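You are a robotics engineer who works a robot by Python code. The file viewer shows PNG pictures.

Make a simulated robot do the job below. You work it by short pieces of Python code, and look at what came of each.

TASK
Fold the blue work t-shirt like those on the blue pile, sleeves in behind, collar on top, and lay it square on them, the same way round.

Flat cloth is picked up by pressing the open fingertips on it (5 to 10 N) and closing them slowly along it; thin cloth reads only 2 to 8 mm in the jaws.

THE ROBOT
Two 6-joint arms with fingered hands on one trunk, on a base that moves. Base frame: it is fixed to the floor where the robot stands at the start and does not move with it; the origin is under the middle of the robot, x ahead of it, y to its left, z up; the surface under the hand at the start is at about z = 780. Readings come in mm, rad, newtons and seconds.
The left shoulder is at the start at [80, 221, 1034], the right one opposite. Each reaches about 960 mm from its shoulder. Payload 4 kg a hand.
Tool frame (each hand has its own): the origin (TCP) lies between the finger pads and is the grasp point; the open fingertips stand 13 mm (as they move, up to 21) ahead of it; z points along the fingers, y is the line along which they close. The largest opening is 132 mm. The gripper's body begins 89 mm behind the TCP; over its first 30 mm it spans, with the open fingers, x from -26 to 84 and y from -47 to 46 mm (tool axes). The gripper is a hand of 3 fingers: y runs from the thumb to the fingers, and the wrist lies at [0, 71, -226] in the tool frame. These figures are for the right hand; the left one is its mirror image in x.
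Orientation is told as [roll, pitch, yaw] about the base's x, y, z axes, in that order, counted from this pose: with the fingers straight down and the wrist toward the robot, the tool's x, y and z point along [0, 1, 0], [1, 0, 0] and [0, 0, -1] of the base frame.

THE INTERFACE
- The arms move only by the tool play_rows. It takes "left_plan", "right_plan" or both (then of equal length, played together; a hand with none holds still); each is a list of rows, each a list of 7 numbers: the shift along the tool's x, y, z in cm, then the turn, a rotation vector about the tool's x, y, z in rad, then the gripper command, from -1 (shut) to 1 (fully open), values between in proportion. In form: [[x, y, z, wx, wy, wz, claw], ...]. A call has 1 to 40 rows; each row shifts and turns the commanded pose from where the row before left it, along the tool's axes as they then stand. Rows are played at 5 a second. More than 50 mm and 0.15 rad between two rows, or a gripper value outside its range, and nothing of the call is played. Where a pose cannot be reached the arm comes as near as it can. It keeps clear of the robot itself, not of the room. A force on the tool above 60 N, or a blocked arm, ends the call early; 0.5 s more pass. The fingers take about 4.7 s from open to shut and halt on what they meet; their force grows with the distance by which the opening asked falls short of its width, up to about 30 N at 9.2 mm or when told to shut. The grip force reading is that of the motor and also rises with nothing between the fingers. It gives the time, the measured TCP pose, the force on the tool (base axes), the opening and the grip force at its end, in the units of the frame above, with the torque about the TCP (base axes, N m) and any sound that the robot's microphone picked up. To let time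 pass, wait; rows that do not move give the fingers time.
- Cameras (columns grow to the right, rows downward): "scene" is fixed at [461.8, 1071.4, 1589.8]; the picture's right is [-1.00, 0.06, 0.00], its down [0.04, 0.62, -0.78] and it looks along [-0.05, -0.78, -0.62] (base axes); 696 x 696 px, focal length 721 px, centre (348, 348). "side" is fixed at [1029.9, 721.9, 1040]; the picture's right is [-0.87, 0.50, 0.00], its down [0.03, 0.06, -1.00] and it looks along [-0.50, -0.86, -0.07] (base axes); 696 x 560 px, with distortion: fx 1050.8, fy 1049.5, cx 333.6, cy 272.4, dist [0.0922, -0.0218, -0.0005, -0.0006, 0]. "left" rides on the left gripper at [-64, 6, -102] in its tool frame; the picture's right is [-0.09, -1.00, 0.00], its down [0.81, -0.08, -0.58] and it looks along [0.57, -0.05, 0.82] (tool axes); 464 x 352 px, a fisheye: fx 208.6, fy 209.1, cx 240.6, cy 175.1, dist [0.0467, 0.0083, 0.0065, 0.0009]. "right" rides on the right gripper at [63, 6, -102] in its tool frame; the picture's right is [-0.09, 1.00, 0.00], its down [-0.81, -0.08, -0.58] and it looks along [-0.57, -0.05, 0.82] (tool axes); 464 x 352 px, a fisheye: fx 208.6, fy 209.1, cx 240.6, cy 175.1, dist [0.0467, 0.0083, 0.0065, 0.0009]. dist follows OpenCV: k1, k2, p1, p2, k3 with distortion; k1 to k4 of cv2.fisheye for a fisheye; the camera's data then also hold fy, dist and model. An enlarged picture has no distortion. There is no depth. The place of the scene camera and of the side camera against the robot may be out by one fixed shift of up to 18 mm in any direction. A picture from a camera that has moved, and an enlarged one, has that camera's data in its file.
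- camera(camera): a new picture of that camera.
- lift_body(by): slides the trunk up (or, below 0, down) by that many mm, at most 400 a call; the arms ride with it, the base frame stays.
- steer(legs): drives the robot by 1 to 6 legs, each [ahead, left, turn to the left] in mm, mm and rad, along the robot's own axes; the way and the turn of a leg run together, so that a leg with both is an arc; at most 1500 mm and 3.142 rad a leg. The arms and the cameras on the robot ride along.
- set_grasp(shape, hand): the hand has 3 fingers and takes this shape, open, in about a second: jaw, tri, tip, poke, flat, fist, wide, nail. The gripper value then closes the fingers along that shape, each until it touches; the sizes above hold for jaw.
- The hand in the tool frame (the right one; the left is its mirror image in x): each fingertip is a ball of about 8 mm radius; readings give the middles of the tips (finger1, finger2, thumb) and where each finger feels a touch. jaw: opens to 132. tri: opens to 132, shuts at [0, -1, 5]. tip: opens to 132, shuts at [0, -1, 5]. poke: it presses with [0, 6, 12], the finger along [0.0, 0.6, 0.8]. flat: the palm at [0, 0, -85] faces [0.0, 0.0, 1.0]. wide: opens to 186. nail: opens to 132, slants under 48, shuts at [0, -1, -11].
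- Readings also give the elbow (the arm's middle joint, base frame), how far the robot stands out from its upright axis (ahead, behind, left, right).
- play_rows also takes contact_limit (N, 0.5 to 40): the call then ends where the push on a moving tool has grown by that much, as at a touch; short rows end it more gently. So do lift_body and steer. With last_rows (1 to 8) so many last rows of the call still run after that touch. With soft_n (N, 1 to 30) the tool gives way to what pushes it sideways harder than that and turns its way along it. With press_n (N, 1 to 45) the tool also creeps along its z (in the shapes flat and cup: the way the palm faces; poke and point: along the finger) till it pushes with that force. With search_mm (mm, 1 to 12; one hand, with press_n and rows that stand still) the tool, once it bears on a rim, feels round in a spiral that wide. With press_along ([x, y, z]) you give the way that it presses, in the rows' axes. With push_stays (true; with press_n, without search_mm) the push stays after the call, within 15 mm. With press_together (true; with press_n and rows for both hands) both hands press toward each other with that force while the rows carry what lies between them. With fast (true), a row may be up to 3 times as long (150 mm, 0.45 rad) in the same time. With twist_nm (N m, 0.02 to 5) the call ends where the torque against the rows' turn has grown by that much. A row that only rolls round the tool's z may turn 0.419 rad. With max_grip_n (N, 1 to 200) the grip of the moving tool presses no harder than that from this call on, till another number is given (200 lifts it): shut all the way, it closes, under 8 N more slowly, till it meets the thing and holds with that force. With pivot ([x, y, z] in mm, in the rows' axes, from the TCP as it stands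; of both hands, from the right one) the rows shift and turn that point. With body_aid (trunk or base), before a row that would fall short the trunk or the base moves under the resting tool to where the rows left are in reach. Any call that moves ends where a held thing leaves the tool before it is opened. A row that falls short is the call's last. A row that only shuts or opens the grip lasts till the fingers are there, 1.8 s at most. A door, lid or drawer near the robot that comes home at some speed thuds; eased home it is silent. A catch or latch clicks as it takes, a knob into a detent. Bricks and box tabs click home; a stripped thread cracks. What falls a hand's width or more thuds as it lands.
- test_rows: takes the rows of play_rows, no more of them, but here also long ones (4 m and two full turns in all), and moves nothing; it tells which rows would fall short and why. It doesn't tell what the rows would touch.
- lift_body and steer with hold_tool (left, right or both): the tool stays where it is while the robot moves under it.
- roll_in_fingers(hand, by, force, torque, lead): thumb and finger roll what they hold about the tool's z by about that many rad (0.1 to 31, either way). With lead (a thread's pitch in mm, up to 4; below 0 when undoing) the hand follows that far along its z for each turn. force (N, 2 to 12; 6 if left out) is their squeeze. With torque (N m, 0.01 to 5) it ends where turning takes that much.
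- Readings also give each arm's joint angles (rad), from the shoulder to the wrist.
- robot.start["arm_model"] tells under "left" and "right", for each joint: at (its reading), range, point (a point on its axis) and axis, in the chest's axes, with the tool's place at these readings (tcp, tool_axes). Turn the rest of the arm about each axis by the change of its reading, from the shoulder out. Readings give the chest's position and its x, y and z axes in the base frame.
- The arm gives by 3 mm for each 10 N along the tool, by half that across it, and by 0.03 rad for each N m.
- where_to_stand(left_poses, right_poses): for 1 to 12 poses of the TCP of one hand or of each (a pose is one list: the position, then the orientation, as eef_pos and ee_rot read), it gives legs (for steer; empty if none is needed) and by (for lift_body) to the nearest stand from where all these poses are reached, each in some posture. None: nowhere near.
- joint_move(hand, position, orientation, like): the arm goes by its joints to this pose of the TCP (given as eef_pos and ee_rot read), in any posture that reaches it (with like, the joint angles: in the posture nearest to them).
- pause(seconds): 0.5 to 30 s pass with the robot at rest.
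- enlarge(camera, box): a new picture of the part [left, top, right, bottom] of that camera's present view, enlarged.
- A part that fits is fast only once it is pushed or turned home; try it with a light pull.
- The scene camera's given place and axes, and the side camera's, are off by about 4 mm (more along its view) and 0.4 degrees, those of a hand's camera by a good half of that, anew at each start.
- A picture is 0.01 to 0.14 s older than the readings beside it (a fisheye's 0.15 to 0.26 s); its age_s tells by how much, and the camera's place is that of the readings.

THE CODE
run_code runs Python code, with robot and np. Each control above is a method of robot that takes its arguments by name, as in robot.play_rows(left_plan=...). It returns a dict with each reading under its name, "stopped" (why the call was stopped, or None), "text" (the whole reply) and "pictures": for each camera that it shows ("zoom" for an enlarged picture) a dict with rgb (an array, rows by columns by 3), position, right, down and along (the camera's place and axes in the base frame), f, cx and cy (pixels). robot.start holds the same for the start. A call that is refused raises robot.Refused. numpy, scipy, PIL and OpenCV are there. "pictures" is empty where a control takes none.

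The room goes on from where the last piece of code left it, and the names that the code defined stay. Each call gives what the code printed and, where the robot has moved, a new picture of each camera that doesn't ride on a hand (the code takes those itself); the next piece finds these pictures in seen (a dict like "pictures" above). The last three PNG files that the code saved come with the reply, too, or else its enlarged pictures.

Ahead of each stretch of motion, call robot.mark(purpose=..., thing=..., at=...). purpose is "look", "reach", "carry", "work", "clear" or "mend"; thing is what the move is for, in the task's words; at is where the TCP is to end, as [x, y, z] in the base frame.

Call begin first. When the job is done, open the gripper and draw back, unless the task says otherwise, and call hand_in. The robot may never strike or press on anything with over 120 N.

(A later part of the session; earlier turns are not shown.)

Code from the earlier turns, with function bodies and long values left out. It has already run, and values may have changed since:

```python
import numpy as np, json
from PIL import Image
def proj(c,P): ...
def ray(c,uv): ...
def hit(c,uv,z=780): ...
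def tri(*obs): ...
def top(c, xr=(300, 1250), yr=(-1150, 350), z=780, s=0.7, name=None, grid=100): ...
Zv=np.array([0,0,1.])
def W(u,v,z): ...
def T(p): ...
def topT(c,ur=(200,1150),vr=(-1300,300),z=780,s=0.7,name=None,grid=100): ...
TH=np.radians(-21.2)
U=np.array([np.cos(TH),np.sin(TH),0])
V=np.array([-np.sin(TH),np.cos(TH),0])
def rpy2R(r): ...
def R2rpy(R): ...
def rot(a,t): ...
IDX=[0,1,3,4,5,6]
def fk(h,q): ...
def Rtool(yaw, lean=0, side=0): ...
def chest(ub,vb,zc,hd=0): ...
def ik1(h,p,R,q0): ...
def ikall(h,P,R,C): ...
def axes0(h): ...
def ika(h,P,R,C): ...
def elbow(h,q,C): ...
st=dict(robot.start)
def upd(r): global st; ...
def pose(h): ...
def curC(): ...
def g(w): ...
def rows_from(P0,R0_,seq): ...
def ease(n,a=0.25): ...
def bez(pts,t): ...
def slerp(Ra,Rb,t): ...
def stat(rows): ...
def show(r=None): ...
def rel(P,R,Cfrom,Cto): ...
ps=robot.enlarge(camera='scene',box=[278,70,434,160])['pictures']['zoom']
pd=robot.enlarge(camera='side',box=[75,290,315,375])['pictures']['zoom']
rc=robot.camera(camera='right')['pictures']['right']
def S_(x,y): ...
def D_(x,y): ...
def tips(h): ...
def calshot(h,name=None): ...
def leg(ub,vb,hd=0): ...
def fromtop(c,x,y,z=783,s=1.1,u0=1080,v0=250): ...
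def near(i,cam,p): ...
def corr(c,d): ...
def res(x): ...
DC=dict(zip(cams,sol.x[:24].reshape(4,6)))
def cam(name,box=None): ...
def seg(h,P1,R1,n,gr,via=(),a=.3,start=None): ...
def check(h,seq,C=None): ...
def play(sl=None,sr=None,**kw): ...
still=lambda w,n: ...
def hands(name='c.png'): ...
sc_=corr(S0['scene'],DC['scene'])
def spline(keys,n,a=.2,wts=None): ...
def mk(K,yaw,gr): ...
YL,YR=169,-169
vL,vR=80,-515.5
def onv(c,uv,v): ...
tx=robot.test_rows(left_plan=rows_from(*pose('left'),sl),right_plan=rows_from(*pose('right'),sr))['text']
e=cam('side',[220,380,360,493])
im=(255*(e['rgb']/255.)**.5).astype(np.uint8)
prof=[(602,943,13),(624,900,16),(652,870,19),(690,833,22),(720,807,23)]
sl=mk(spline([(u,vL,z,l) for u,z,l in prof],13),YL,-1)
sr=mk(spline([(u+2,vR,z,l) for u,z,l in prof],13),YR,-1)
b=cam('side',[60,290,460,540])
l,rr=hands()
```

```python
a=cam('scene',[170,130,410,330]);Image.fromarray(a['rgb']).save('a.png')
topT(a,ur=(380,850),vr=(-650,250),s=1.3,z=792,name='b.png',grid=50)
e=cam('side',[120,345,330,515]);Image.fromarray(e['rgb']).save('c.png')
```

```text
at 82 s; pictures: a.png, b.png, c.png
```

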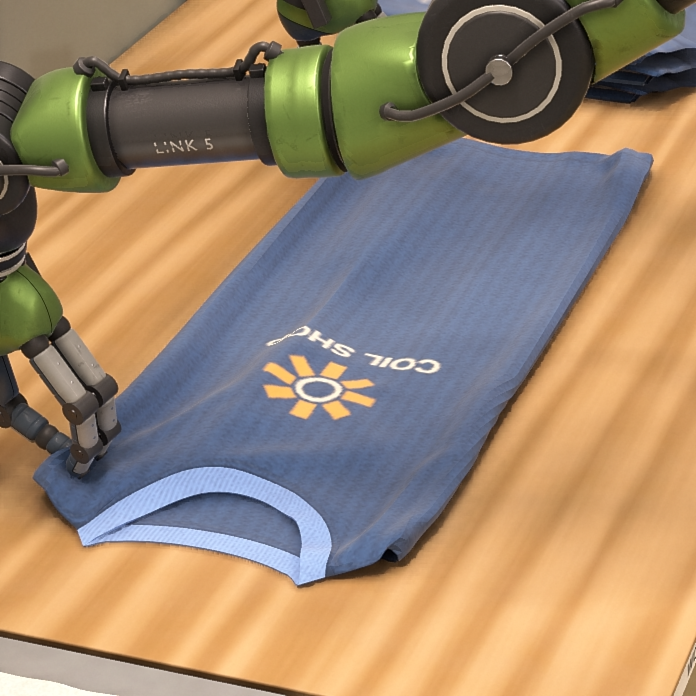

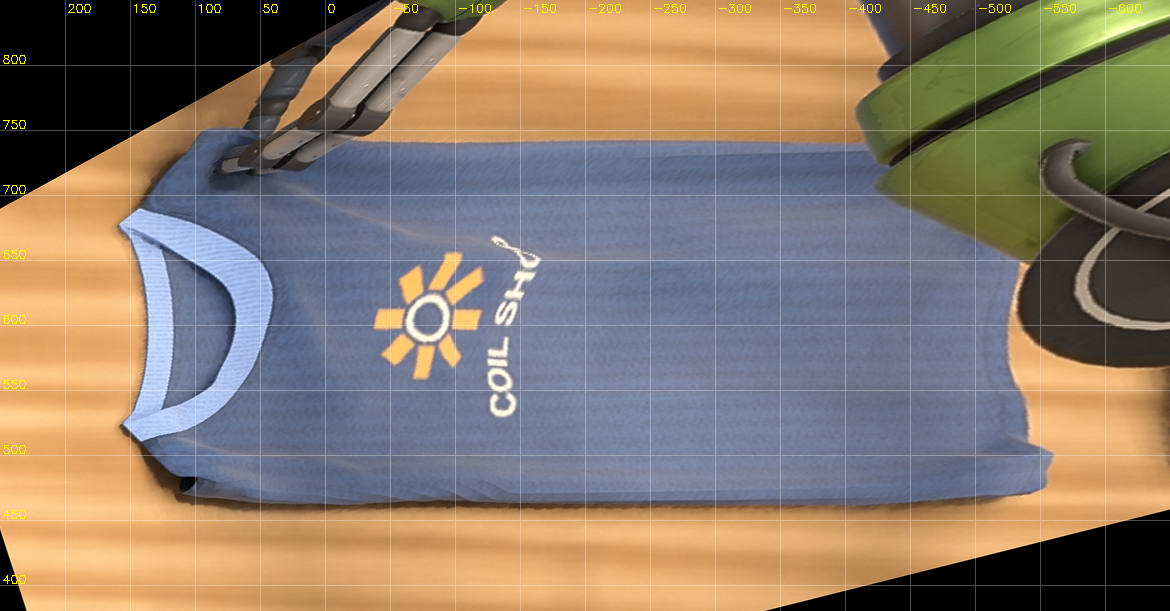

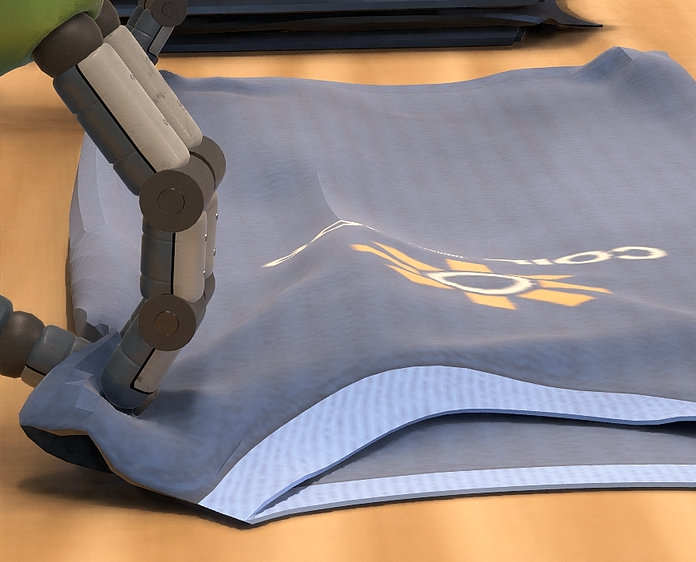

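```python
def segdist(p1,q1,p2,q2):
    t=np.linspace(0,1,15)[:,None];A=p1+(q1-p1)*t;d=q2-p2
    s=np.clip(((A-p2)@d)/max(d@d,1e-9),0,1)[:,None]
    return np.linalg.norm(A-(p2+s*d),axis=1).min()
def caps(h,q,C):
    p,R,pts=fk(h,q);w=lambda x:C[0]+C[1]@x
    el,wr=w(pts[3]),w(pts[5]);Rw=C[1]@R;pw=w(p);f0=w(pts[4]);sx=1 if h=='right' else -1
    return [(w(pts[1]),el,55),(el,f0,60),(f0,f0+(wr-f0)*.25,48),(f0,wr,38),(wr,wr,62),(wr,pw+Rw@[0,0,-120],48),(pw+Rw@[0,0,-110],pw+Rw@[sx*68,6,-104],22),(pw+Rw@[0,0,-100],pw,30)]
def clear(qL,qR,C):
    return min(segdist(a[0],a[1],b[0],b[1])-a[2]-b[2] for a in caps('left',qL,C) for b in caps('right',qR,C))
def basecl(ub,vb,hd):
    # distance of the cabinet's corner and front from the rounded base outline
    Rm=rot(Zv,np.radians(hd))[:2,:2];m=1e9
    for p in [(270,v) for v in range(240,700,20)]+[(u,240) for u in range(270,600,20)]:
        x=np.abs(Rm.T@(np.array(p)-[ub,vb]))-[265-90,295-90];m=min(m,np.linalg.norm(np.maximum(x,0))+min(max(x),0)-90)
    return m
def both(C,PL,RL,PR,RR):
    a=ika('left',PL,RL,C);b=ika('right',PR,RR,C)
    if not a or not b: return None
    return a[0][0],b[0][0],min(a[0][1],b[0][1]),clear(a[0][0],b[0][0],C)
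res_=[]
for hd in (0,-15,-30,-45):
  for ub in (0,40,80,120,160):
    for vb in (-240,-180,-120,-60,0):
      bc=basecl(ub,vb,hd)
      if bc<50: continue
      for zc in (1290,1350,1420,1500):
        o=both(chest(ub,vb,zc,hd),W(707,-223,795),Rtool(88,5),W(492,-223,795),Rtool(97,-7))
        if o and o[2]>.1 and min(o[0][3],o[1][3])>.45: res_.append((round(o[3]),hd,ub,vb,zc,round(bc),round(o[2],2),o[0][IDX],o[1][IDX]))
res_.sort(key=lambda x:-x[0])
for x in res_[:25]: print(x)
```

```text
(53, -30, 80, -60, 1500, 60, np.float64(0.42), array([ 0.04,  0.62,  0.45,  0.83, -0.98,  1.6 ]), array([-0.84,  0.22,  1.09, -0.73, -1.41, -1.17]))
(43, -15, 120, -120, 1500, 92, np.float64(0.4), array([-0.18,  0.59,  0.51,  0.81, -1.02,  1.59]), array([-0.82,  0.03,  1.33, -0.68, -1.61, -1.02]))
(34, 0, 160, -180, 1500, 125, np.float64(0.23), array([-0.38,  0.59,  0.5 ,  0.81, -1.06,  1.54]), array([-0.85, -0.1 ,  1.47, -0.6 , -1.78, -0.8 ]))
(30, -15, 160, -120, 1500, 81, np.float64(0.36), array([-0.22,  0.4 ,  0.83,  0.76, -1.09,  1.73]), array([-0.89, -0.06,  1.43, -0.67, -1.65, -0.98]))
(21, 0, 120, -120, 1420, 65, np.float64(0.17), array([-0.45,  0.72,  0.53,  0.75, -1.13,  1.72]), array([-0.63, -0.17,  1.77, -0.69, -1.84, -1.13]))
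(18, -30, 80, -120, 1500, 112, np.float64(0.54), array([ 0.15,  0.46,  0.72,  0.77, -1.13,  1.62]), array([-0.96,  0.29,  0.98, -0.71, -1.47, -1.06]))
(18, -30, 80, -60, 1290, 60, np.float64(0.13), array([ 0.04,  0.43,  1.41,  0.66, -1.56,  2.14]), array([-0.84,  0.19,  1.75, -0.77, -1.88, -1.6 ]))
(16, -30, 40, -180, 1500, 184, np.float64(0.47), array([ 0.28,  0.58,  0.53,  0.78, -1.16,  1.46]), array([-1.03,  0.58,  0.51, -0.71, -1.37, -0.89]))
(15, -45, 0, 0, 1420, 66, np.float64(0.64), array([ 0.33,  0.64,  0.68,  0.73, -1.17,  1.78]), array([-0.89,  0.56,  0.81, -0.74, -1.32, -1.37]))
(15, -45, 80, -60, 1500, 51, np.float64(0.71), array([ 0.37,  0.35,  0.91,  0.75, -1.15,  1.7 ]), array([-1.03,  0.4 ,  0.82, -0.76, -1.3 , -1.16]))
(14, -15, 80, -240, 1500, 218, np.float64(0.39), array([ 0.06,  0.59,  0.51,  0.78, -1.18,  1.43]), array([-0.99,  0.36,  0.89, -0.63, -1.62, -0.82]))
(12, 0, 160, -120, 1420, 65, np.float64(0.13), array([-0.48,  0.53,  0.87,  0.71, -1.22,  1.85]), array([-0.71, -0.25,  1.84, -0.68, -1.88, -1.05]))
(12, -45, 80, -60, 1290, 51, np.float64(0.21), array([ 0.37,  0.29,  1.62,  0.68, -1.65,  2.13]), array([-1.03,  0.32,  1.57, -0.75, -1.8 , -1.61]))
(11, -15, 40, -60, 1350, 54, np.float64(0.22), array([-0.21,  0.8 ,  0.6 ,  0.71, -1.22,  1.85]), array([-0.6 ,  0.11,  1.68, -0.74, -1.78, -1.47]))
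(11, -15, 120, -180, 1500, 150, np.float64(0.34), array([-0.07,  0.46,  0.73,  0.77, -1.16,  1.59]), array([-0.95,  0.13,  1.21, -0.65, -1.66, -0.91]))
(11, -30, 160, -120, 1500, 72, np.float64(0.43), array([ 0.08,  0.19,  1.13,  0.73, -1.19,  1.77]), array([-1.05,  0.07,  1.28, -0.69, -1.58, -1.04]))
(10, -30, 120, -120, 1500, 92, np.float64(0.48), array([ 0.12,  0.31,  0.96,  0.75, -1.17,  1.71]), array([-1.  ,  0.18,  1.15, -0.7 , -1.53, -1.06]))
(9, -30, 40, -60, 1420, 80, np.float64(0.45), array([ 0.08,  0.59,  0.76,  0.72, -1.21,  1.8 ]), array([-0.81,  0.27,  1.26, -0.72, -1.56, -1.34]))
(9, -30, 80, -60, 1420, 60, np.float64(0.4), array([ 0.04,  0.44,  1.01,  0.7 , -1.26,  1.89]), array([-0.84,  0.16,  1.41, -0.72, -1.61, -1.34]))
(6, -15, 160, -120, 1420, 81, np.float64(0.17), array([-0.22,  0.31,  1.21,  0.69, -1.31,  1.93]), array([-0.89, -0.11,  1.71, -0.7 , -1.84, -1.13]))
(6, -30, 80, -60, 1350, 60, np.float64(0.25), array([ 0.04,  0.42,  1.26,  0.67, -1.43,  2.03]), array([-0.84,  0.16,  1.61, -0.74, -1.76, -1.48]))
(5, -45, 0, 0, 1290, 66, np.float64(0.38), array([ 0.33,  0.56,  1.19,  0.67, -1.51,  2.07]), array([-0.89,  0.51,  1.27, -0.71, -1.63, -1.64]))
(4, 0, 160, -240, 1500, 185, np.float64(0.18), array([-0.27,  0.48,  0.7 ,  0.77, -1.19,  1.53]), array([-0.95,  0.03,  1.33, -0.55, -1.83, -0.71]))
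(4, -15, 40, -60, 1290, 54, np.float64(0.1), array([-0.21,  0.74,  0.88,  0.67, -1.39,  2.  ]), array([-0.6 ,  0.14,  1.82, -0.77, -1.91, -1.59]))
(4, -30, 40, -60, 1290, 80, np.float64(0.17), array([ 0.08,  0.53,  1.24,  0.67, -1.53,  2.07]), array([-0.81,  0.29,  1.62, -0.76, -1.84, -1.59]))
at 82 s; pictures: none, as the robot has not moved
```

```python
K=[(720,807,23,25),(721,807,23,38),(722,808,23,45),(725,810,22,50),(732,816,19,55),(740,828,15,60),(745,845,11,65),(744,864,7,70),(738,878,4,70),(732,885,2,70)]
sl=[(W(u,vL,z),Rtool(YL,l),g(w)) for u,z,l,w in K];sr=[(W(u+2,vR,z),Rtool(YR,l),g(w)) for u,z,l,w in K]
print(check('left',sl),check('right',sr))
robot.mark(purpose='clear',thing='blue work t-shirt',at=W(732,vL,885).tolist())
r=play(sl,sr)
robot.mark(purpose='reach',thing='blue work t-shirt, middle line',at=W(707,-223,900).tolist())
r=upd(robot.lift_body(by=150));show(r)
a=cam('scene',[170,130,410,330]);topT(a,ur=(380,850),vr=(-650,250),s=1.3,z=795,name='a.png',grid=50)
l,rr=hands();
Image.fromarray(np.vstack([topT(l,ur=(400,800),vr=(-650,250),s=1.3,z=793,grid=50),topT(rr,ur=(400,800),vr=(-650,250),s=1.3,z=793,grid=50)])).save('b.png')
```

```text
margin 0.24 at row 8 q [ 0.19  0.59  1.23  0.24 -1.24  2.76] maxstep 0.16 minelbow 1051 min|j6| 1.14 margin 0.18 at row 8 q [ 0.12  0.59  1.24  0.21 -1.23  2.82] maxstep 0.15 minelbow 1049 min|j6| 1.15
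stopped: None t 85.3
left uvz [731.5  79.5 885.4] z-axis [-0.03  0.   -1.  ] y-axis [-0.98  0.19  0.03] F [ 0.3 -0.5  0.7] w 69.6 gf 0.0 q [ 0.19  0.55  1.32  0.25 -1.25  2.76] tips [[-12.2, 43.1, 6.4], [12.6, 43.0, 5.2], [0.1, -44.3, 3.3]]
right uvz [ 733.4 -515.6  885.4] z-axis [-0.04  0.01 -1.  ] y-axis [-0.98 -0.19  0.03] F [ 0.1  1.2 -0.1] w 69.3 gf 0.1 q [ 0.13  0.55  1.33  0.22 -1.24  2.82] tips [[11.9, 43.0, 5.0], [-12.8, 43.3, 5.3], [-0.4, -42.9, 3.7]]
chest [  33.9 -235.5 1350.1] [-58.3, -233.4, -0.371]
stopped: None t 87.6
left uvz [ 730.8   79.1 1034.9] z-axis [-0.04  0.   -1.  ] y-axis [-0.98  0.19  0.03] F [ 0.8 -0.6  1.4] w 69.6 gf 0.1 q [ 0.19  0.55  1.32  0.25 -1.25  2.76] tips [[-12.2, 43.1, 6.4], [12.6, 43.0, 5.2], [0.1, -44.3, 3.3]]
right uvz [ 733.4 -515.8 1034.8] z-axis [-0.04  0.01 -1.  ] y-axis [-0.98 -0.19  0.03] F [-0.2  0.6  0.3] w 69.3 gf 0.2 q [ 0.13  0.55  1.33  0.22 -1.24  2.82] tips [[11.9, 43.0, 5.0], [-12.8, 43.3, 5.3], [0.7, -44.5, 4.2]]
chest [  33.7 -235.4 1500.7] [-58.3, -233.4, -0.371]
at 88 s; pictures: scene, side, a.png, c.png, b.png
```

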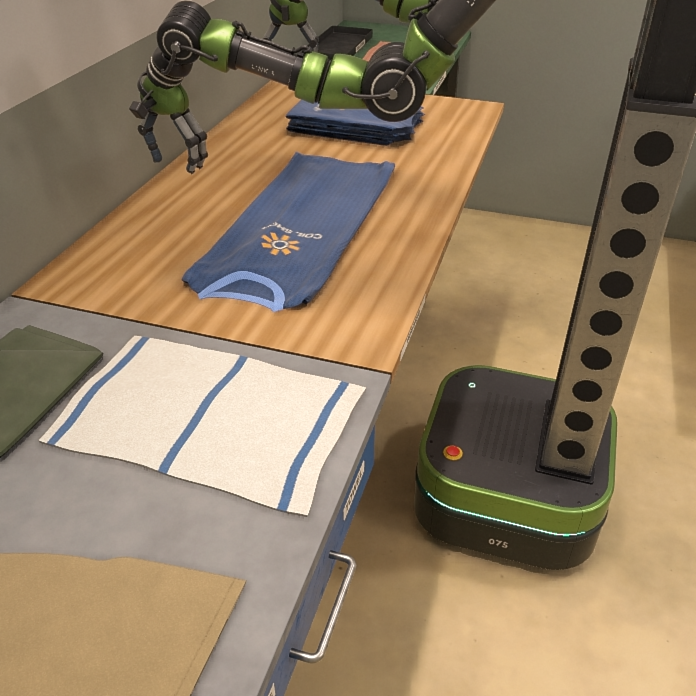

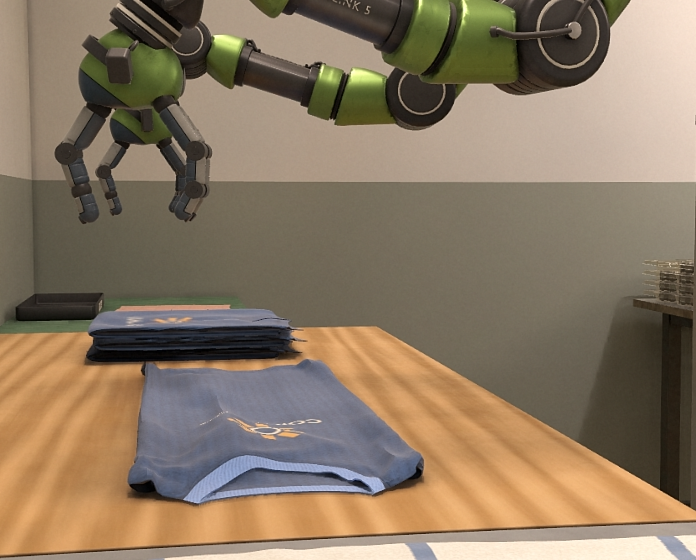

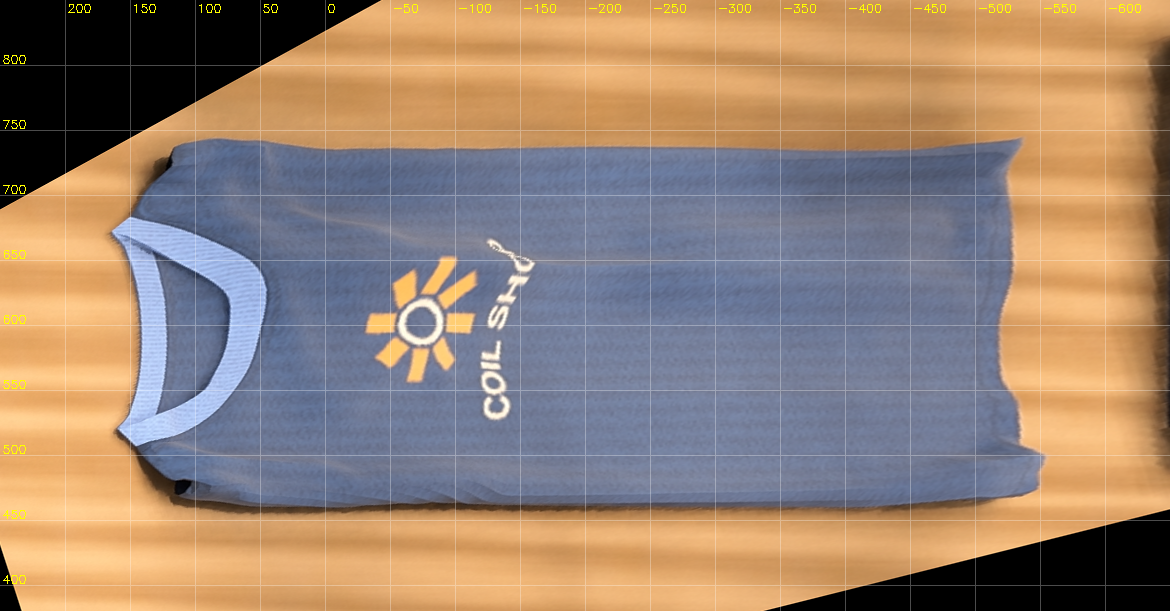

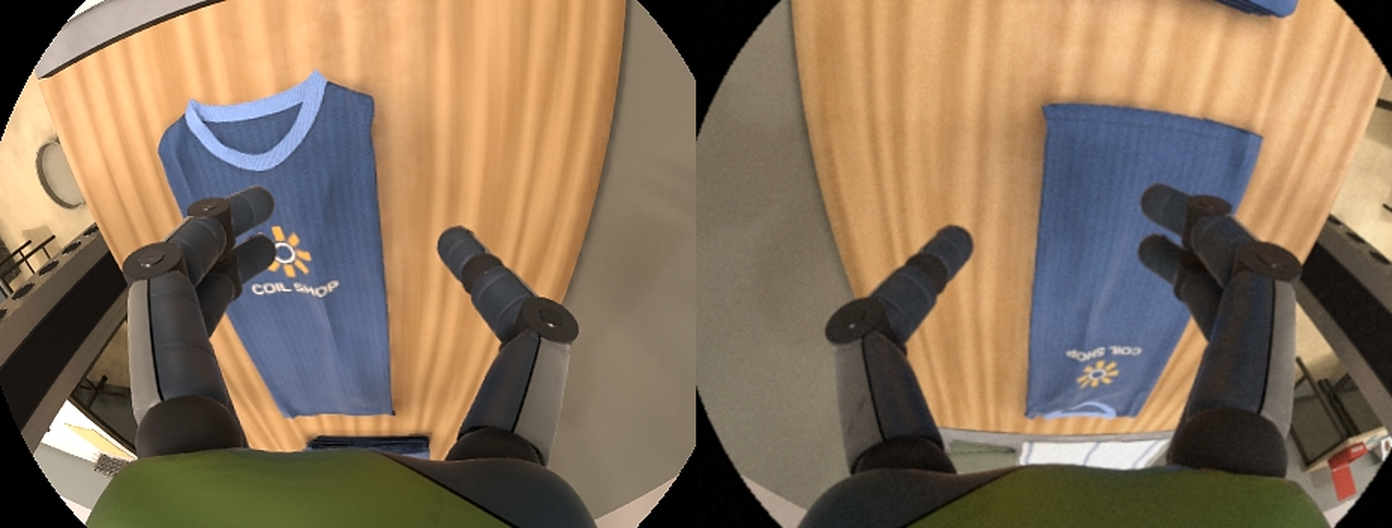

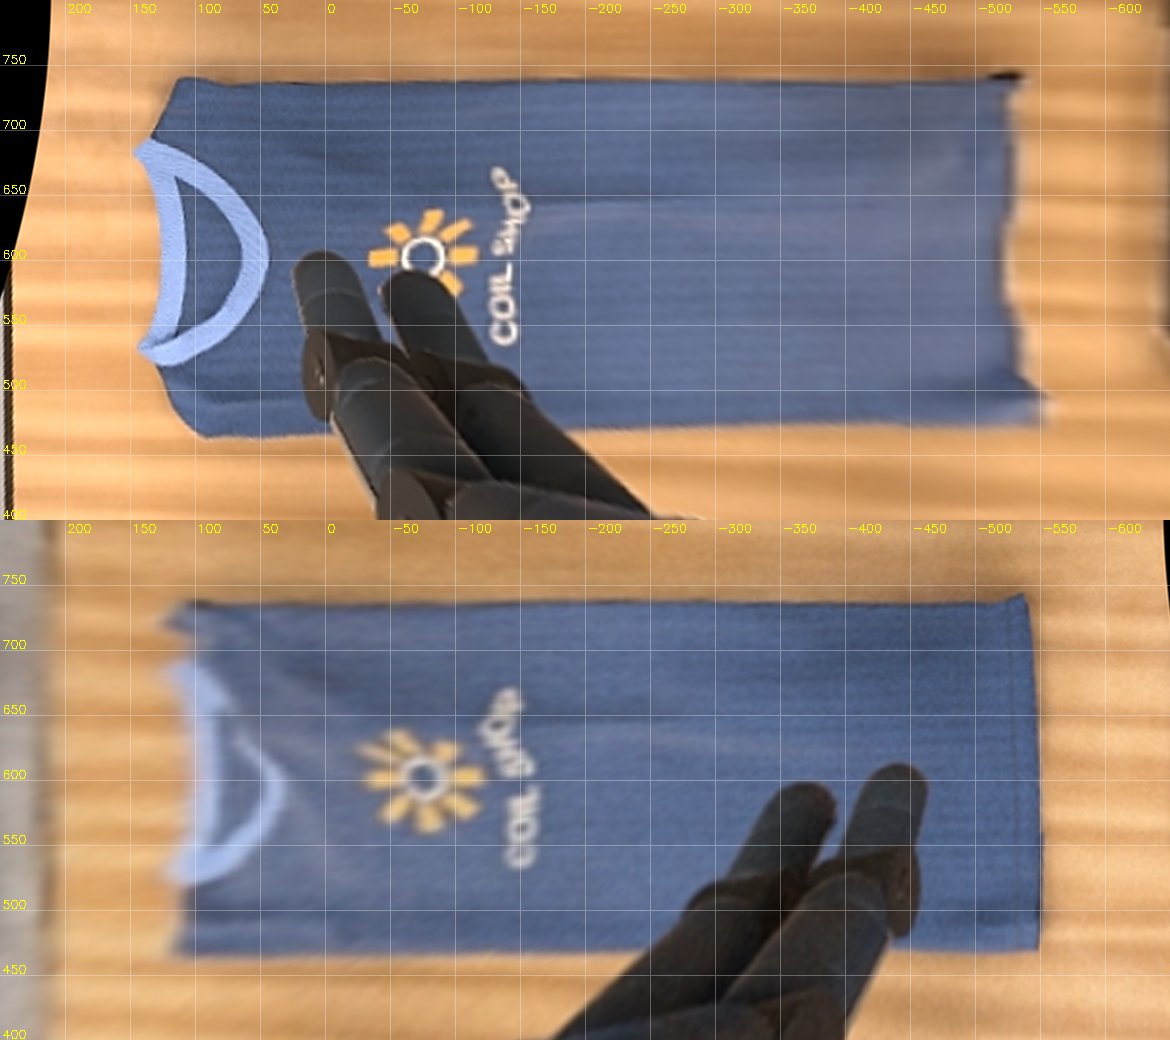

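```python
psc,pdc=corr(ps,DC['scene']),corr(pd,DC['side'])
for n,a_,b_ in [('neck tip left top',(1203,797),(1323,1938)),('neck tip right top',(1300,633),(1256,1884)),('neck left low',(1191,917),(1317,2071)),
  ('fold left top',(67,708),(74,1955)),('fold left low',(73,822),(66,2092)),('hem left top',(995,850),(1173,1966)),('hem left low',(978,968),(1160,2103)),('logo',(603,612),(550,1896)),('right shoulder',(1240,520),(1135,1828)),('right fold',(355,428),(165,1836))]:
    p,e=tri((psc,S_(*a_)[1]),(pdc,D_(*b_)[1]));print(n,T(p).round(),round(e[0],1))
Image.fromarray(np.hstack([topT(psc,z=832,ur=(420,880),vr=(-1020,-600),s=1.6,grid=50),topT(corr(rc,DC['right']),z=832,ur=(420,880),vr=(-1020,-600),s=1.6,grid=50)])).save('a.png')
VP=-812
def evalC(C,pts,yl=170,yr=175,half=108,vc=VP):
    m=9;cl=1e9;out=[]
    for u,z,l in pts:
        o=both(C,W(u,vc+half,z),Rtool(yl,l),W(u,vc-half,z),Rtool(yr,l))
        if o is None: return -9,0,None
        m=min(m,o[2],o[0][3]-.3,o[1][3]-.3);cl=min(cl,o[3]);out.append(o)
    return m,cl,out
A=[(450,1195,0),(490,1135,0),(560,1090,3),(660,1010,10)]
Bp=[(660,1010,10),(760,915,25),(820,865,32),(850,885,22)]
for nm,pts in(('A',A),('B',Bp)):
  res_=[]
  for hd in (0,12,24):
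    for ub in (20,60,100,140,180,220):
      for dv in (-160,-100,-40,20):
        for zc in (1300,1370,1440,1510,1580):
          m,cl,o=evalC(chest(ub,VP+dv,zc,hd),pts)
          if m>0: res_.append((round(m,2),round(cl),hd,ub,dv,zc))
  res_.sort(key=lambda x:-x[0]);print(nm,len(res_),[tuple(float(y) for y in x) for x in res_[:40]])
```

```text
neck tip left top [ 474. -740.  821.] 0.3
neck tip right top [ 477. -884.  821.] 0.1
neck left low [ 476. -741.  781.] 0.2
fold left top [ 829. -680.  829.] 0.9
fold left low [ 832. -686.  789.] 1.4
hem left top [ 524. -680.  821.] 0.5
hem left low [ 528. -681.  782.] 0.1
logo [ 698. -822.  826.] 2.1
right shoulder [ 511. -940.  834.] 1.1
right fold [ 819. -925.  837.] 0.6
A 10 [(0.13, 98.0, 0.0, 20.0, -160.0, 1580.0), (0.1, 98.0, 12.0, 60.0, -160.0, 1580.0), (0.09, 98.0, 12.0, 20.0, -160.0, 1580.0), (0.08, 98.0, 24.0, 20.0, -160.0, 1580.0), (0.08, 98.0, 24.0, 60.0, -160.0, 1580.0), (0.07, 98.0, 12.0, 100.0, -160.0, 1580.0), (0.06, 98.0, 0.0, 20.0, -160.0, 1510.0), (0.06, 98.0, 24.0, 100.0, -160.0, 1580.0), (0.05, 98.0, 0.0, 60.0, -160.0, 1580.0), (0.0, 98.0, 12.0, 20.0, -160.0, 1510.0)]
B 2 [(0.06, 98.0, 0.0, 220.0, -160.0, 1370.0), (0.01, 98.0, 12.0, 220.0, -160.0, 1370.0)]
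at 88 s; pictures: a.png
```

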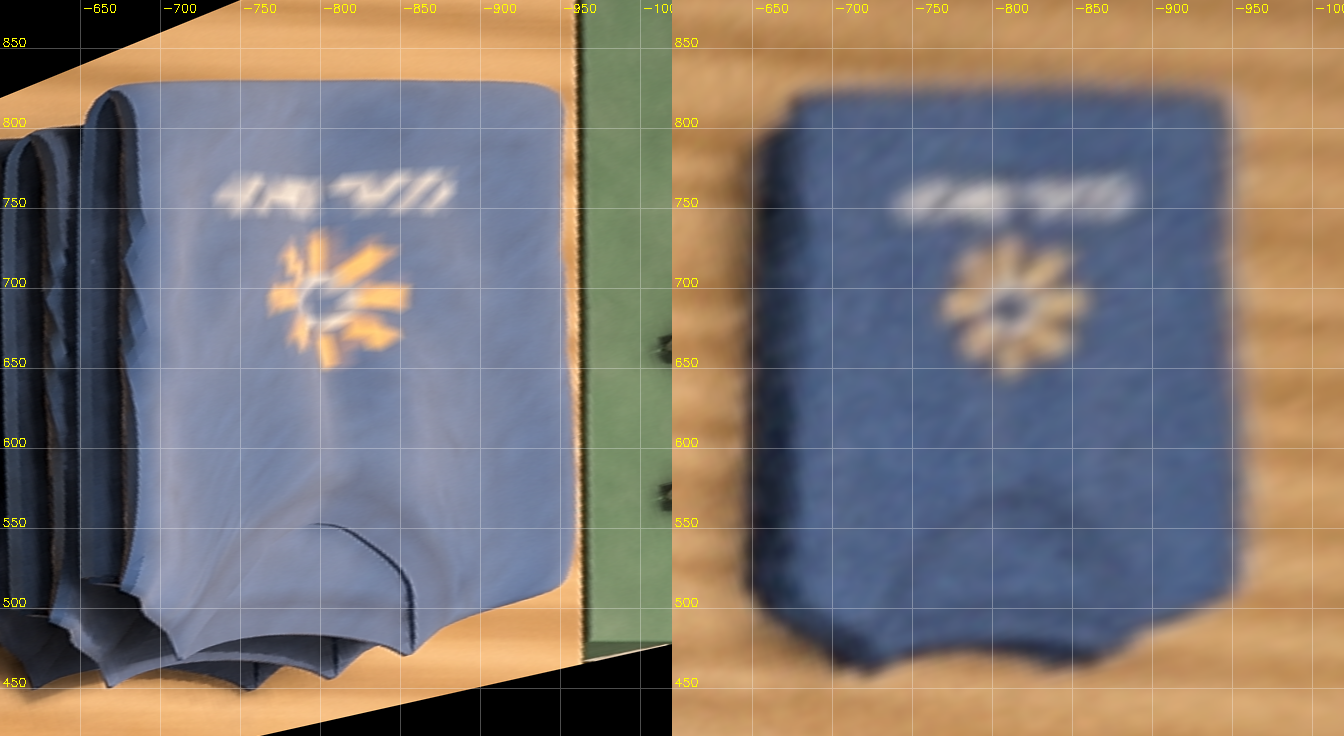

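```python
rcc=corr(rc,DC['right'])
Image.fromarray(np.hstack([topT(rcc,z=780,ur=(-900,700),vr=(-1900,-300),s=.42,grid=200),topT(rcc,z=0,ur=(-900,700),vr=(-1900,-300),s=.42,grid=200)])).save('a.png')
for C_,pts in(((60,VP-60,1580,10),A),((200,VP-60,1400,10),Bp)):
  for yl,yr in((160,175),(150,170)):
    print(C_,yl,yr)
    for p in pts:
        C=chest(*C_);u,z,l=p
        o=both(C,W(u,VP+108,z),Rtool(yl,l),W(u,VP-108,z),Rtool(yr,l))
        print('  ',p,None if o is None else (o[0][IDX],o[1][IDX],round(o[2],2),round(o[3])))
```

```text
(60, -872, 1580, 10) 160 175
   (450, 1195, 0) (array([-0.31, -0.05,  2.41,  0.14, -1.67,  2.99]), array([-0.49, -0.12,  2.48, -0.47, -1.79, -2.63]), np.float64(0.01), 110)
   (490, 1135, 0) (array([-0.3 , -0.05,  2.2 ,  0.15, -1.47,  2.95]), array([-0.41, -0.14,  2.29, -0.41, -1.57, -2.6 ]), np.float64(0.05), 110)
   (560, 1090, 3) (array([-0.27,  0.12,  1.88,  0.17, -1.37,  2.92]), array([-0.29,  0.  ,  2.01, -0.33, -1.45, -2.65]), np.float64(0.09), 110)
   (660, 1010, 10) (array([-0.25,  0.43,  1.21,  0.21, -1.14,  2.85]), array([-0.17,  0.27,  1.45, -0.23, -1.25, -2.7 ]), np.float64(0.15), 110)
(60, -872, 1580, 10) 150 170
   (450, 1195, 0) (array([-0.27, -0.04,  2.4 ,  0.27, -1.7 ,  2.84]), array([-0.51, -0.11,  2.47, -0.53, -1.82, -2.56]), np.float64(0.09), 115)
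   (490, 1135, 0) (array([-0.26, -0.04,  2.19,  0.28, -1.5 ,  2.78]), array([-0.43, -0.13,  2.28, -0.47, -1.61, -2.52]), np.float64(0.22), 115)
   (560, 1090, 3) (array([-0.24,  0.13,  1.87,  0.29, -1.4 ,  2.74]), array([-0.3 ,  0.01,  2.  , -0.38, -1.48, -2.57]), np.float64(0.27), 115)
   (660, 1010, 10) (array([-0.23,  0.45,  1.18,  0.33, -1.18,  2.65]), array([-0.18,  0.28,  1.44, -0.29, -1.28, -2.6 ]), np.float64(0.36), 115)
(200, -872, 1400, 10) 160 175
   (660, 1010, 10) (array([-0.27,  0.22,  2.09,  0.18, -1.79,  3.  ]), array([-0.3 ,  0.12,  2.23, -0.3 , -1.88, -2.74]), np.float64(0.0), 110)
   (760, 915, 25) (array([-0.25,  0.52,  1.32,  0.21, -1.59,  2.95]), array([-0.15,  0.36,  1.57, -0.14, -1.7 , -2.77]), np.float64(0.06), 110)
   (820, 865, 32) (array([-0.24,  0.91,  0.45,  0.23, -1.24,  2.86]), array([-0.1 ,  0.6 ,  1.02, -0.09, -1.51, -2.79]), np.float64(0.14), 110)
   (850, 885, 22) (array([-0.24,  0.79,  0.75,  0.22, -1.26,  2.86]), array([-0.11,  0.56,  1.16, -0.14, -1.44, -2.78]), np.float64(0.14), 110)
(200, -872, 1400, 10) 150 170
   (660, 1010, 10) (array([-0.25,  0.22,  2.07,  0.31, -1.81,  2.87]), array([-0.31,  0.13,  2.21, -0.36, -1.9 , -2.68]), np.float64(0.1), 115)
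   (760, 915, 25) (array([-0.23,  0.53,  1.3 ,  0.32, -1.61,  2.79]), array([-0.16,  0.37,  1.56, -0.19, -1.72, -2.7 ]), np.float64(0.21), 115)
   (820, 865, 32) (array([-0.22,  0.98,  0.29,  0.35, -1.21,  2.64]), array([-0.11,  0.61,  1.01, -0.15, -1.52, -2.71]), np.float64(0.26), 115)
   (850, 885, 22) (array([-0.22,  0.82,  0.7 ,  0.33, -1.28,  2.67]), array([-0.12,  0.57,  1.15, -0.2 , -1.46, -2.7 ]), np.float64(0.3), 115)
at 88 s; pictures: a.png
```

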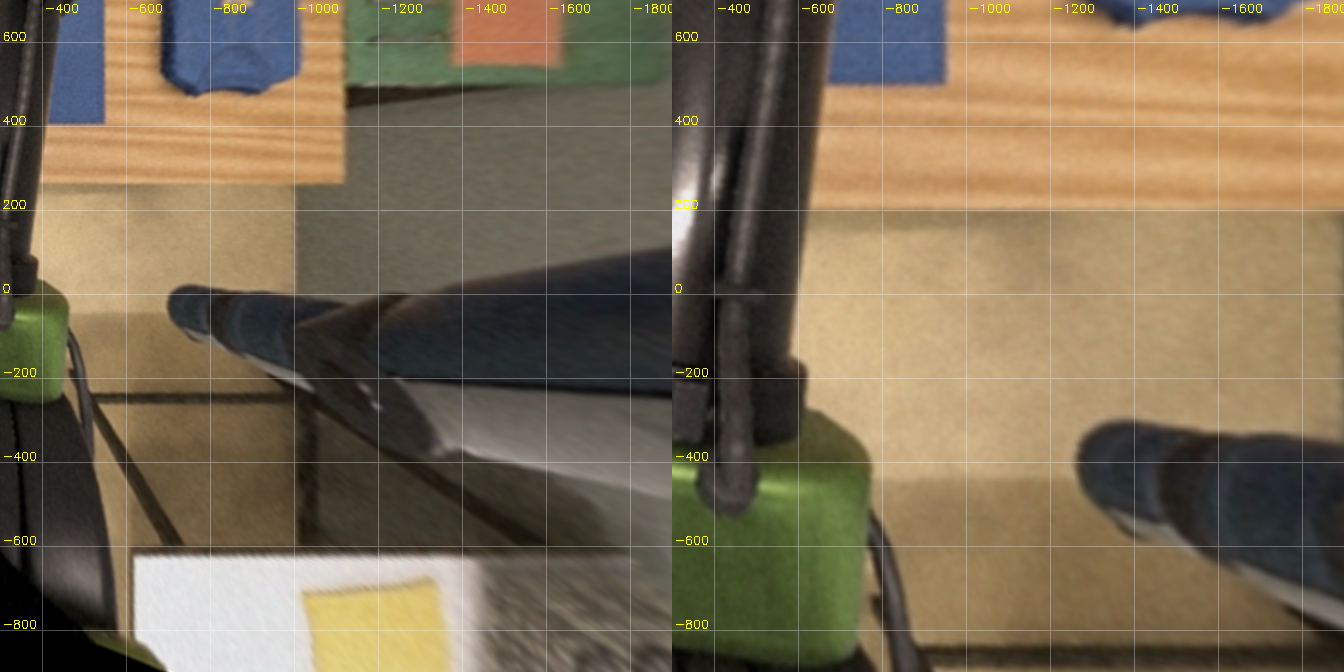

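```python
print('column front',T(hit(sc_,(541,466),265)),'base front',T(hit(sc_,(419,450),250)),'rear',T(hit(sc_,(616,440),250)))
Bp=[(660,1010,8),(760,915,22),(820,865,30),(850,885,20)]
best=[]
for hd in (0,10,20):
  for dv in (-220,-170,-120,-70):
    ra=max((evalC(chest(ub,VP+dv,zc,hd),A,160,178)[0],ub,zc) for ub in (20,60,100) for zc in (1520,1580))
    rb=max((evalC(chest(ub,VP+dv,zc,hd),Bp,160,178)[0],ub,zc) for ub in (140,170,200,230) for zc in (1340,1380,1420,1460))
    print(hd,dv,np.round(ra,2),np.round(rb,2))
```

```text
column front [ -36.17 -116.76  265.  ] base front [262.47 -90.24 250.  ] rear [-211.05 -280.97  250.  ]
0 -220 [   0.22   20.   1580.  ] [   0.05  230.   1380.  ]
0 -170 [   0.18   20.   1580.  ] [   0.2  230.  1420. ]
0 -120 [   0.15   20.   1580.  ] [   0.2  230.  1460. ]
0 -70 [   0.06   20.   1580.  ] [   0.07  230.   1460.  ]
10 -220 [   0.21   20.   1580.  ] [   0.18  230.   1420.  ]
10 -170 [   0.21   20.   1580.  ] [   0.22  230.   1460.  ]
10 -120 [   0.15   20.   1580.  ] [   0.17  230.   1460.  ]
10 -70 [   0.04   20.   1580.  ] [   0.05  230.   1460.  ]
20 -220 [   0.17   20.   1580.  ] [   0.04  230.   1380.  ]
20 -170 [   0.18   20.   1580.  ] [   0.03  230.   1380.  ]
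20 -120 [   0.15   20.   1580.  ] [   0.04  230.   1380.  ]
20 -70 [   0.05   20.   1580.  ] [   0.02  230.   1380.  ]
at 88 s; pictures: none, as the robot has not moved
```

```python
def Rh(psi,tw,tF,tC):
    f=np.cos(np.radians(psi))*U+np.sin(np.radians(psi))*V
    return rot(f,np.radians(tF))@rot(np.cross(Zv,f),np.radians(tC))@Rtool(90+psi+tw)
def pair(k,half):
    u,v,z,psi,twL,tFL,tCL,twR,tFR,tCR=k
    f=np.cos(np.radians(psi))*U+np.sin(np.radians(psi))*V;c=W(u,v,z)
    return c+f*half,Rh(psi,twL,tFL,tCL),c-f*half,Rh(psi,twR,tFR,tCR)
def rep(K,C,half=106):
    for k in K:
        o=both(C,*pair(k,half));print(np.round(k[:4]),None if o is None else (o[0][IDX],o[1][IDX],round(float(o[2]),2),round(o[3])))
res_=[]
for hd in (-10,-20,-30):
  for ub in (60,90,120,150):
    for vb in (-160,-130,-100,-70):
      bc=basecl(ub,vb,hd)
      if bc<60: continue
      o=both(chest(ub,vb,1500,hd),*pair((602,-219,793,0,-8,0,4,4,0,-5),106))
      if o and o[2]>.1 and min(o[0][3],o[1][3])>.42: res_.append((round(o[3]),hd,ub,vb,round(bc),round(float(o[2]),2),round(float(o[0][3]),2)))
res_.sort(key=lambda x:-x[0]);print(res_[:14])
CB=chest(120,-110,1500,-17)
KL=[(602,-219,793,0,-8,0,4,4,0,-5),(602,-219,880,0,-8,-12,4,4,10,-8),(602,-219,980,6,-8,-22,0,4,15,-12),(605,-212,1070,20,-10,-24,-5,4,8,-14),(620,-190,1140,42,-14,-18,-5,2,-4,-10),(650,-135,1195,68,-20,-10,0,-2,-10,0)]
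rep(KL,CB)
print('A');C1=chest(-50,VP-165,1500,5)
KA=[(u,VP,z,90,-20,l,0,-2,l,0) for u,z,l in [(450,1195,-10),(490,1135,-6),(560,1090,0),(625,1040,4)]];rep(KA,C1)
print('B');C2=chest(262,VP-165,1500,5)
KB=[(u,VP,z,90,-20,l,0,-2,l,0) for u,z,l in [(625,1040,4),(700,970,12),(760,915,20),(820,865,26),(850,885,17)]];rep(KB,C2)
```

```text
[(35, -30, 90, -70, 63, 0.54, 0.58), (33, -20, 120, -100, 76, 0.41, 0.59), (31, -10, 150, -130, 90, 0.3, 0.59), (26, -20, 150, -100, 66, 0.38, 0.81), (21, -30, 60, -130, 130, 0.49, 0.52), (19, -20, 90, -160, 142, 0.41, 0.54), (18, -20, 120, -130, 104, 0.38, 0.71), (18, -30, 90, -100, 89, 0.51, 0.7), (15, -10, 150, -160, 120, 0.27, 0.7), (12, -20, 150, -130, 94, 0.34, 0.89), (12, -30, 120, -100, 74, 0.47, 0.89), (5, -30, 60, -160, 156, 0.56, 0.62), (4, -20, 120, -160, 132, 0.36, 0.79), (4, -30, 90, -130, 115, 0.49, 0.78)]
[ 602 -219  793    0] (array([-0.15,  0.59,  0.49,  0.81, -1.07,  1.5 ]), array([-0.82,  0.08,  1.27, -0.66, -1.62, -1.03]), 0.39, 38)
[ 602 -219  880    0] (array([-0.07,  0.38,  1.07,  0.93, -1.35,  1.63]), array([-0.74, -0.05,  1.69, -0.55, -1.71, -1.19]), 0.3, 56)
[ 602 -219  980    6] (array([-0.  ,  0.22,  1.52,  1.03, -1.39,  1.81]), array([-0.66, -0.1 ,  2.03, -0.5 , -1.81, -1.43]), 0.2, 131)
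[ 605 -212 1070   20] (array([ 0.02,  0.1 ,  1.92,  0.88, -1.33,  2.09]), array([-0.65, -0.03,  2.23, -0.59, -1.87, -1.81]), 0.14, 144)
[ 620 -190 1140   42] (array([ 0.02,  0.12,  2.19,  0.55, -1.45,  2.48]), array([-0.65,  0.12,  2.27, -0.65, -1.81, -2.28]), 0.2, 128)
[ 650 -135 1195   68] (array([ 0.14,  0.23,  2.31,  0.39, -1.74,  2.78]), array([-0.68,  0.35,  2.11, -0.59, -1.74, -2.66]), 0.23, 110)
A
[ 450 -812 1195   90] (array([ 0.11,  0.22,  2.32,  0.37, -1.73,  2.79]), array([-0.66,  0.34,  2.14, -0.58, -1.74, -2.68]), 0.21, 110)
[ 490 -812 1135   90] (array([ 0.08,  0.23,  2.1 ,  0.34, -1.59,  2.75]), array([-0.58,  0.33,  1.94, -0.48, -1.6 , -2.63]), 0.25, 110)
[ 560 -812 1090   90] (array([ 0.05,  0.39,  1.73,  0.31, -1.49,  2.73]), array([-0.47,  0.47,  1.61, -0.37, -1.47, -2.63]), 0.27, 110)
[ 625 -812 1040   90] (array([ 0.03,  0.56,  1.31,  0.3 , -1.31,  2.69]), array([-0.4 ,  0.62,  1.21, -0.31, -1.28, -2.62]), 0.31, 110)
B
[ 625 -812 1040   90] (array([ 0.17, -0.24,  2.35,  0.36, -1.58,  2.64]), array([-0.83, -0.01,  2.13, -0.51, -1.7 , -2.37]), 0.22, 110)
[ 700 -812  970   90] (array([ 0.1 , -0.02,  1.93,  0.3 , -1.5 ,  2.68]), array([-0.62,  0.12,  1.77, -0.33, -1.53, -2.45]), 0.33, 110)
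[ 760 -812  915   90] (array([ 0.06,  0.21,  1.5 ,  0.27, -1.43,  2.68]), array([-0.5 ,  0.31,  1.36, -0.21, -1.39, -2.51]), 0.32, 110)
[ 820 -812  865   90] (array([ 0.04,  0.49,  0.92,  0.26, -1.24,  2.66]), array([-0.42,  0.59,  0.76, -0.15, -1.15, -2.56]), 0.35, 110)
[ 850 -812  885   90] (array([ 0.04,  0.45,  1.06,  0.29, -1.18,  2.64]), array([-0.42,  0.54,  0.92, -0.24, -1.12, -2.53]), 0.37, 110)
at 88 s; pictures: none, as the robot has not moved
```

```python
robot.mark(purpose='reach',thing='blue work t-shirt, middle line',at=W(708,-219,900).tolist())
L=leg(128,-110,-18);print(L,basecl(128,-110,-18))
r=upd(robot.steer(legs=[L]));show(r)
Cn=curC();print(np.degrees(st['robot x, y, heading'][2]-TH))
for tcl,tcr in((3,-5),(5,-6),(6,-7)):
    rep([(602,-219,793,0,-10,0,tcl,4,0,tcr),(602,-219,860,0,-10,-4,tcl,4,3,tcr)],Cn)
```

```text
[76.85742935149014, 143.0474503610315, -0.31316906678177725] 81.75019390454628
stopped: None t 89.9
left uvz [ 890.1  -22.5 1035.9] z-axis [-0.03  0.01 -1.  ] y-axis [-0.88  0.48  0.03] F [ 0.8 -0.1  0.7] w 69.9 gf 0.0 q [ 0.19  0.55  1.32  0.25 -1.25  2.76] tips [[-12.2, 43.1, 6.4], [12.6, 43.0, 5.2], [0.1, -44.3, 3.3]]
right uvz [ 711.8 -589.9 1036. ] z-axis [-0.03  0.02 -1.  ] y-axis [-0.99  0.12  0.03] F [-0.3  0.6 -0.1] w 69.3 gf 0.1 q [ 0.13  0.54  1.33  0.22 -1.25  2.82] tips [[11.9, 43.0, 5.0], [-12.8, 43.3, 5.3], [0.7, -44.5, 4.2]]
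chest [ 130.6 -111.3 1500.4] [80.0, -147.2, -0.678]
-17.646538509869817
[ 602 -219  793    0] (array([-0.15,  0.5 ,  0.66,  0.79, -1.12,  1.53]), array([-0.84,  0.06,  1.29, -0.66, -1.63, -1.02]), 0.38, 28)
[ 602 -219  860    0] (array([-0.12,  0.37,  1.06,  0.79, -1.32,  1.68]), array([-0.81,  0.  ,  1.57, -0.64, -1.76, -1.16]), 0.24, 13)
[ 602 -219  793    0] (array([-0.14,  0.55,  0.58,  0.8 , -1.13,  1.51]), array([-0.84,  0.05,  1.3 , -0.67, -1.62, -1.01]), 0.39, 38)
[ 602 -219  860    0] (array([-0.11,  0.4 ,  1.02,  0.8 , -1.34,  1.68]), array([-0.82, -0.01,  1.58, -0.64, -1.76, -1.15]), 0.25, 17)
[ 602 -219  793    0] (array([-0.14,  0.57,  0.53,  0.81, -1.13,  1.5 ]), array([-0.85,  0.04,  1.31, -0.67, -1.61, -0.99]), 0.39, 45)
[ 602 -219  860    0] (array([-0.11,  0.41,  0.99,  0.81, -1.35,  1.68]), array([-0.82, -0.02,  1.59, -0.65, -1.75, -1.14]), 0.26, 20)
at 90 s; pictures: scene, side
```

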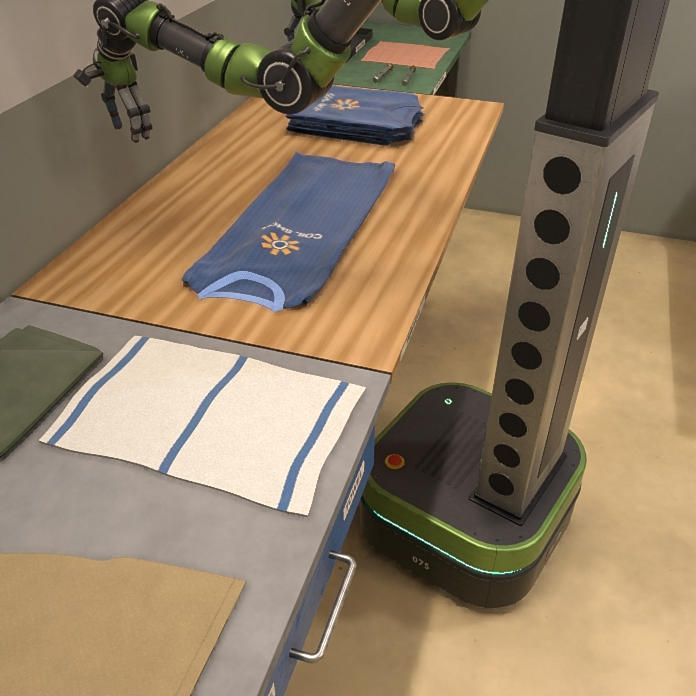

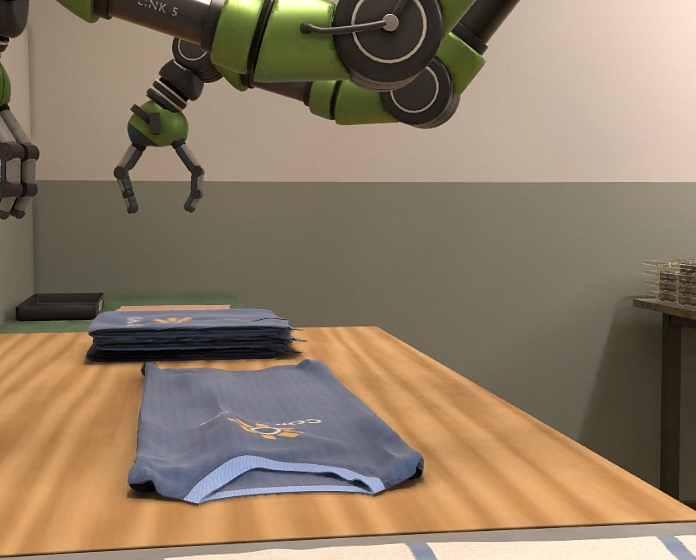

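```python
HALF=103.5
kpre=(601.5,-219,850,0,-10,-7,4,4,7,-6);kg=(601.5,-219,808,0,-10,-1,4,4,-1,-5)
o=both(Cn,*pair(kpre,HALF));print(o)
def jpath(h,q1,ts,gr,P1=None,R1=None,bump=0):
    C=curC();q0=np.array(st[h+'_joint angles']);P0,Ra=pose(h)
    w=lambda q:(lambda p,R,_:(C[0]+C[1]@p,C[1]@R))(*fk(h,q))
    pa,Rfa=w(q0);pb,Rfb=w(q1);o0=P0-pa;o1=(P1-pb) if P1 is not None else 0
    seq=[];qs=[]
    for t in ts:
        q=q0+(q1-q0)*t;p,R=w(q);seq.append((p+o0*(1-t)+o1*t+Zv*bump*np.sin(np.pi*t),R,gr));qs.append(q)
    if P1 is not None: seq[-1]=(P1,R1,gr)
    return seq,qs
PLp,RLp,PRp,RRp=pair(kpre,HALF)
ts=ease(34,.12)
sl,ql=jpath('left',o[0],ts,g(70),PLp,RLp);sr,qr=jpath('right',o[1],ts,g(70),PRp,RRp)
PLg,RLg,PRg,RRg=pair(kg,HALF)
sl+=seg('left',PLg,RLg,5,g(70),start=sl[-1][:2]);sr+=seg('right',PRg,RRg,5,g(70),start=sr[-1][:2])
for i in list(range(0,39,3))+[38]:
    oo=both(Cn,*sl[i][:2],*sr[i][:2]);print(i,T(sl[i][0]).round(),T(sr[i][0]).round(),T(sr[i][1][:,2]),round(oo[2],2),round(oo[3]))
print(stat(rows_from(*pose('left'),sl)),stat(rows_from(*pose('right'),sr)))
print(robot.test_rows(left_plan=rows_from(*pose('left'),sl),right_plan=rows_from(*pose('right'),sr))['text'])
```

```text
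(array([-0.1 ,  0.37,  0.  ,  1.01,  0.85, -1.31,  1.61]), array([-0.78, -0.02,  0.  ,  1.57, -0.58, -1.69, -1.16]), np.float64(0.31653423701879735), np.float64(34.61778244158651))
0 [ 889.  -23. 1035.] [ 711. -589. 1035.] [-0.04  0.   -1.  ] 0.2 332
3 [ 880.  -36. 1022.] [ 702. -582. 1020.] [-0.09 -0.18 -0.98] 0.32 332
6 [ 865.  -57. 1000.] [ 697. -570. 1005.] [-0.07 -0.46 -0.88] 0.43 332
9 [849. -77. 979.] [ 704. -548.  998.] [ 0.08 -0.65 -0.75] 0.55 321
12 [832. -97. 959.] [ 717. -512.  992.] [ 0.3  -0.72 -0.63] 0.6 264
15 [ 815. -117.  940.] [ 726. -460.  982.] [ 0.53 -0.64 -0.55] 0.56 186
18 [ 796. -137.  921.] [ 723. -397.  964.] [ 0.7  -0.45 -0.55] 0.51 125
21 [ 777. -157.  903.] [ 701. -332.  938.] [ 0.76 -0.21 -0.62] 0.47 114
24 [ 756. -176.  886.] [ 657. -275.  908.] [ 0.68  0.01 -0.74] 0.42 82
27 [ 735. -195.  870.] [ 595. -235.  878.] [ 0.47  0.14 -0.87] 0.37 61
30 [ 713. -212.  855.] [ 525. -219.  856.] [ 0.21  0.15 -0.97] 0.33 40
33 [ 705. -219.  850.] [ 498. -219.  850.] [ 0.1   0.12 -0.99] 0.32 35
36 [ 705. -219.  823.] [ 498. -219.  823.] [ 0.09  0.03 -1.  ] 0.33 18
38 [ 705. -219.  808.] [ 498. -219.  808.] [ 0.09 -0.02 -1.  ] 0.33 16
(39, np.float64(11.5), np.float64(0.047)) (39, np.float64(26.6), np.float64(0.169))
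every row is in reach
left fingertips at the last pose, as now bent (base frame): [[611.0, -428.0, 800.0], [591.0, -416.0, 802.0], [556.0, -496.0, 805.0]]
right fingertips at the last pose, as now bent (base frame): [[389.0, -340.0, 800.0], [412.0, -347.0, 802.0], [374.0, -427.0, 804.0]]
at 90 s; pictures: scene, side
```

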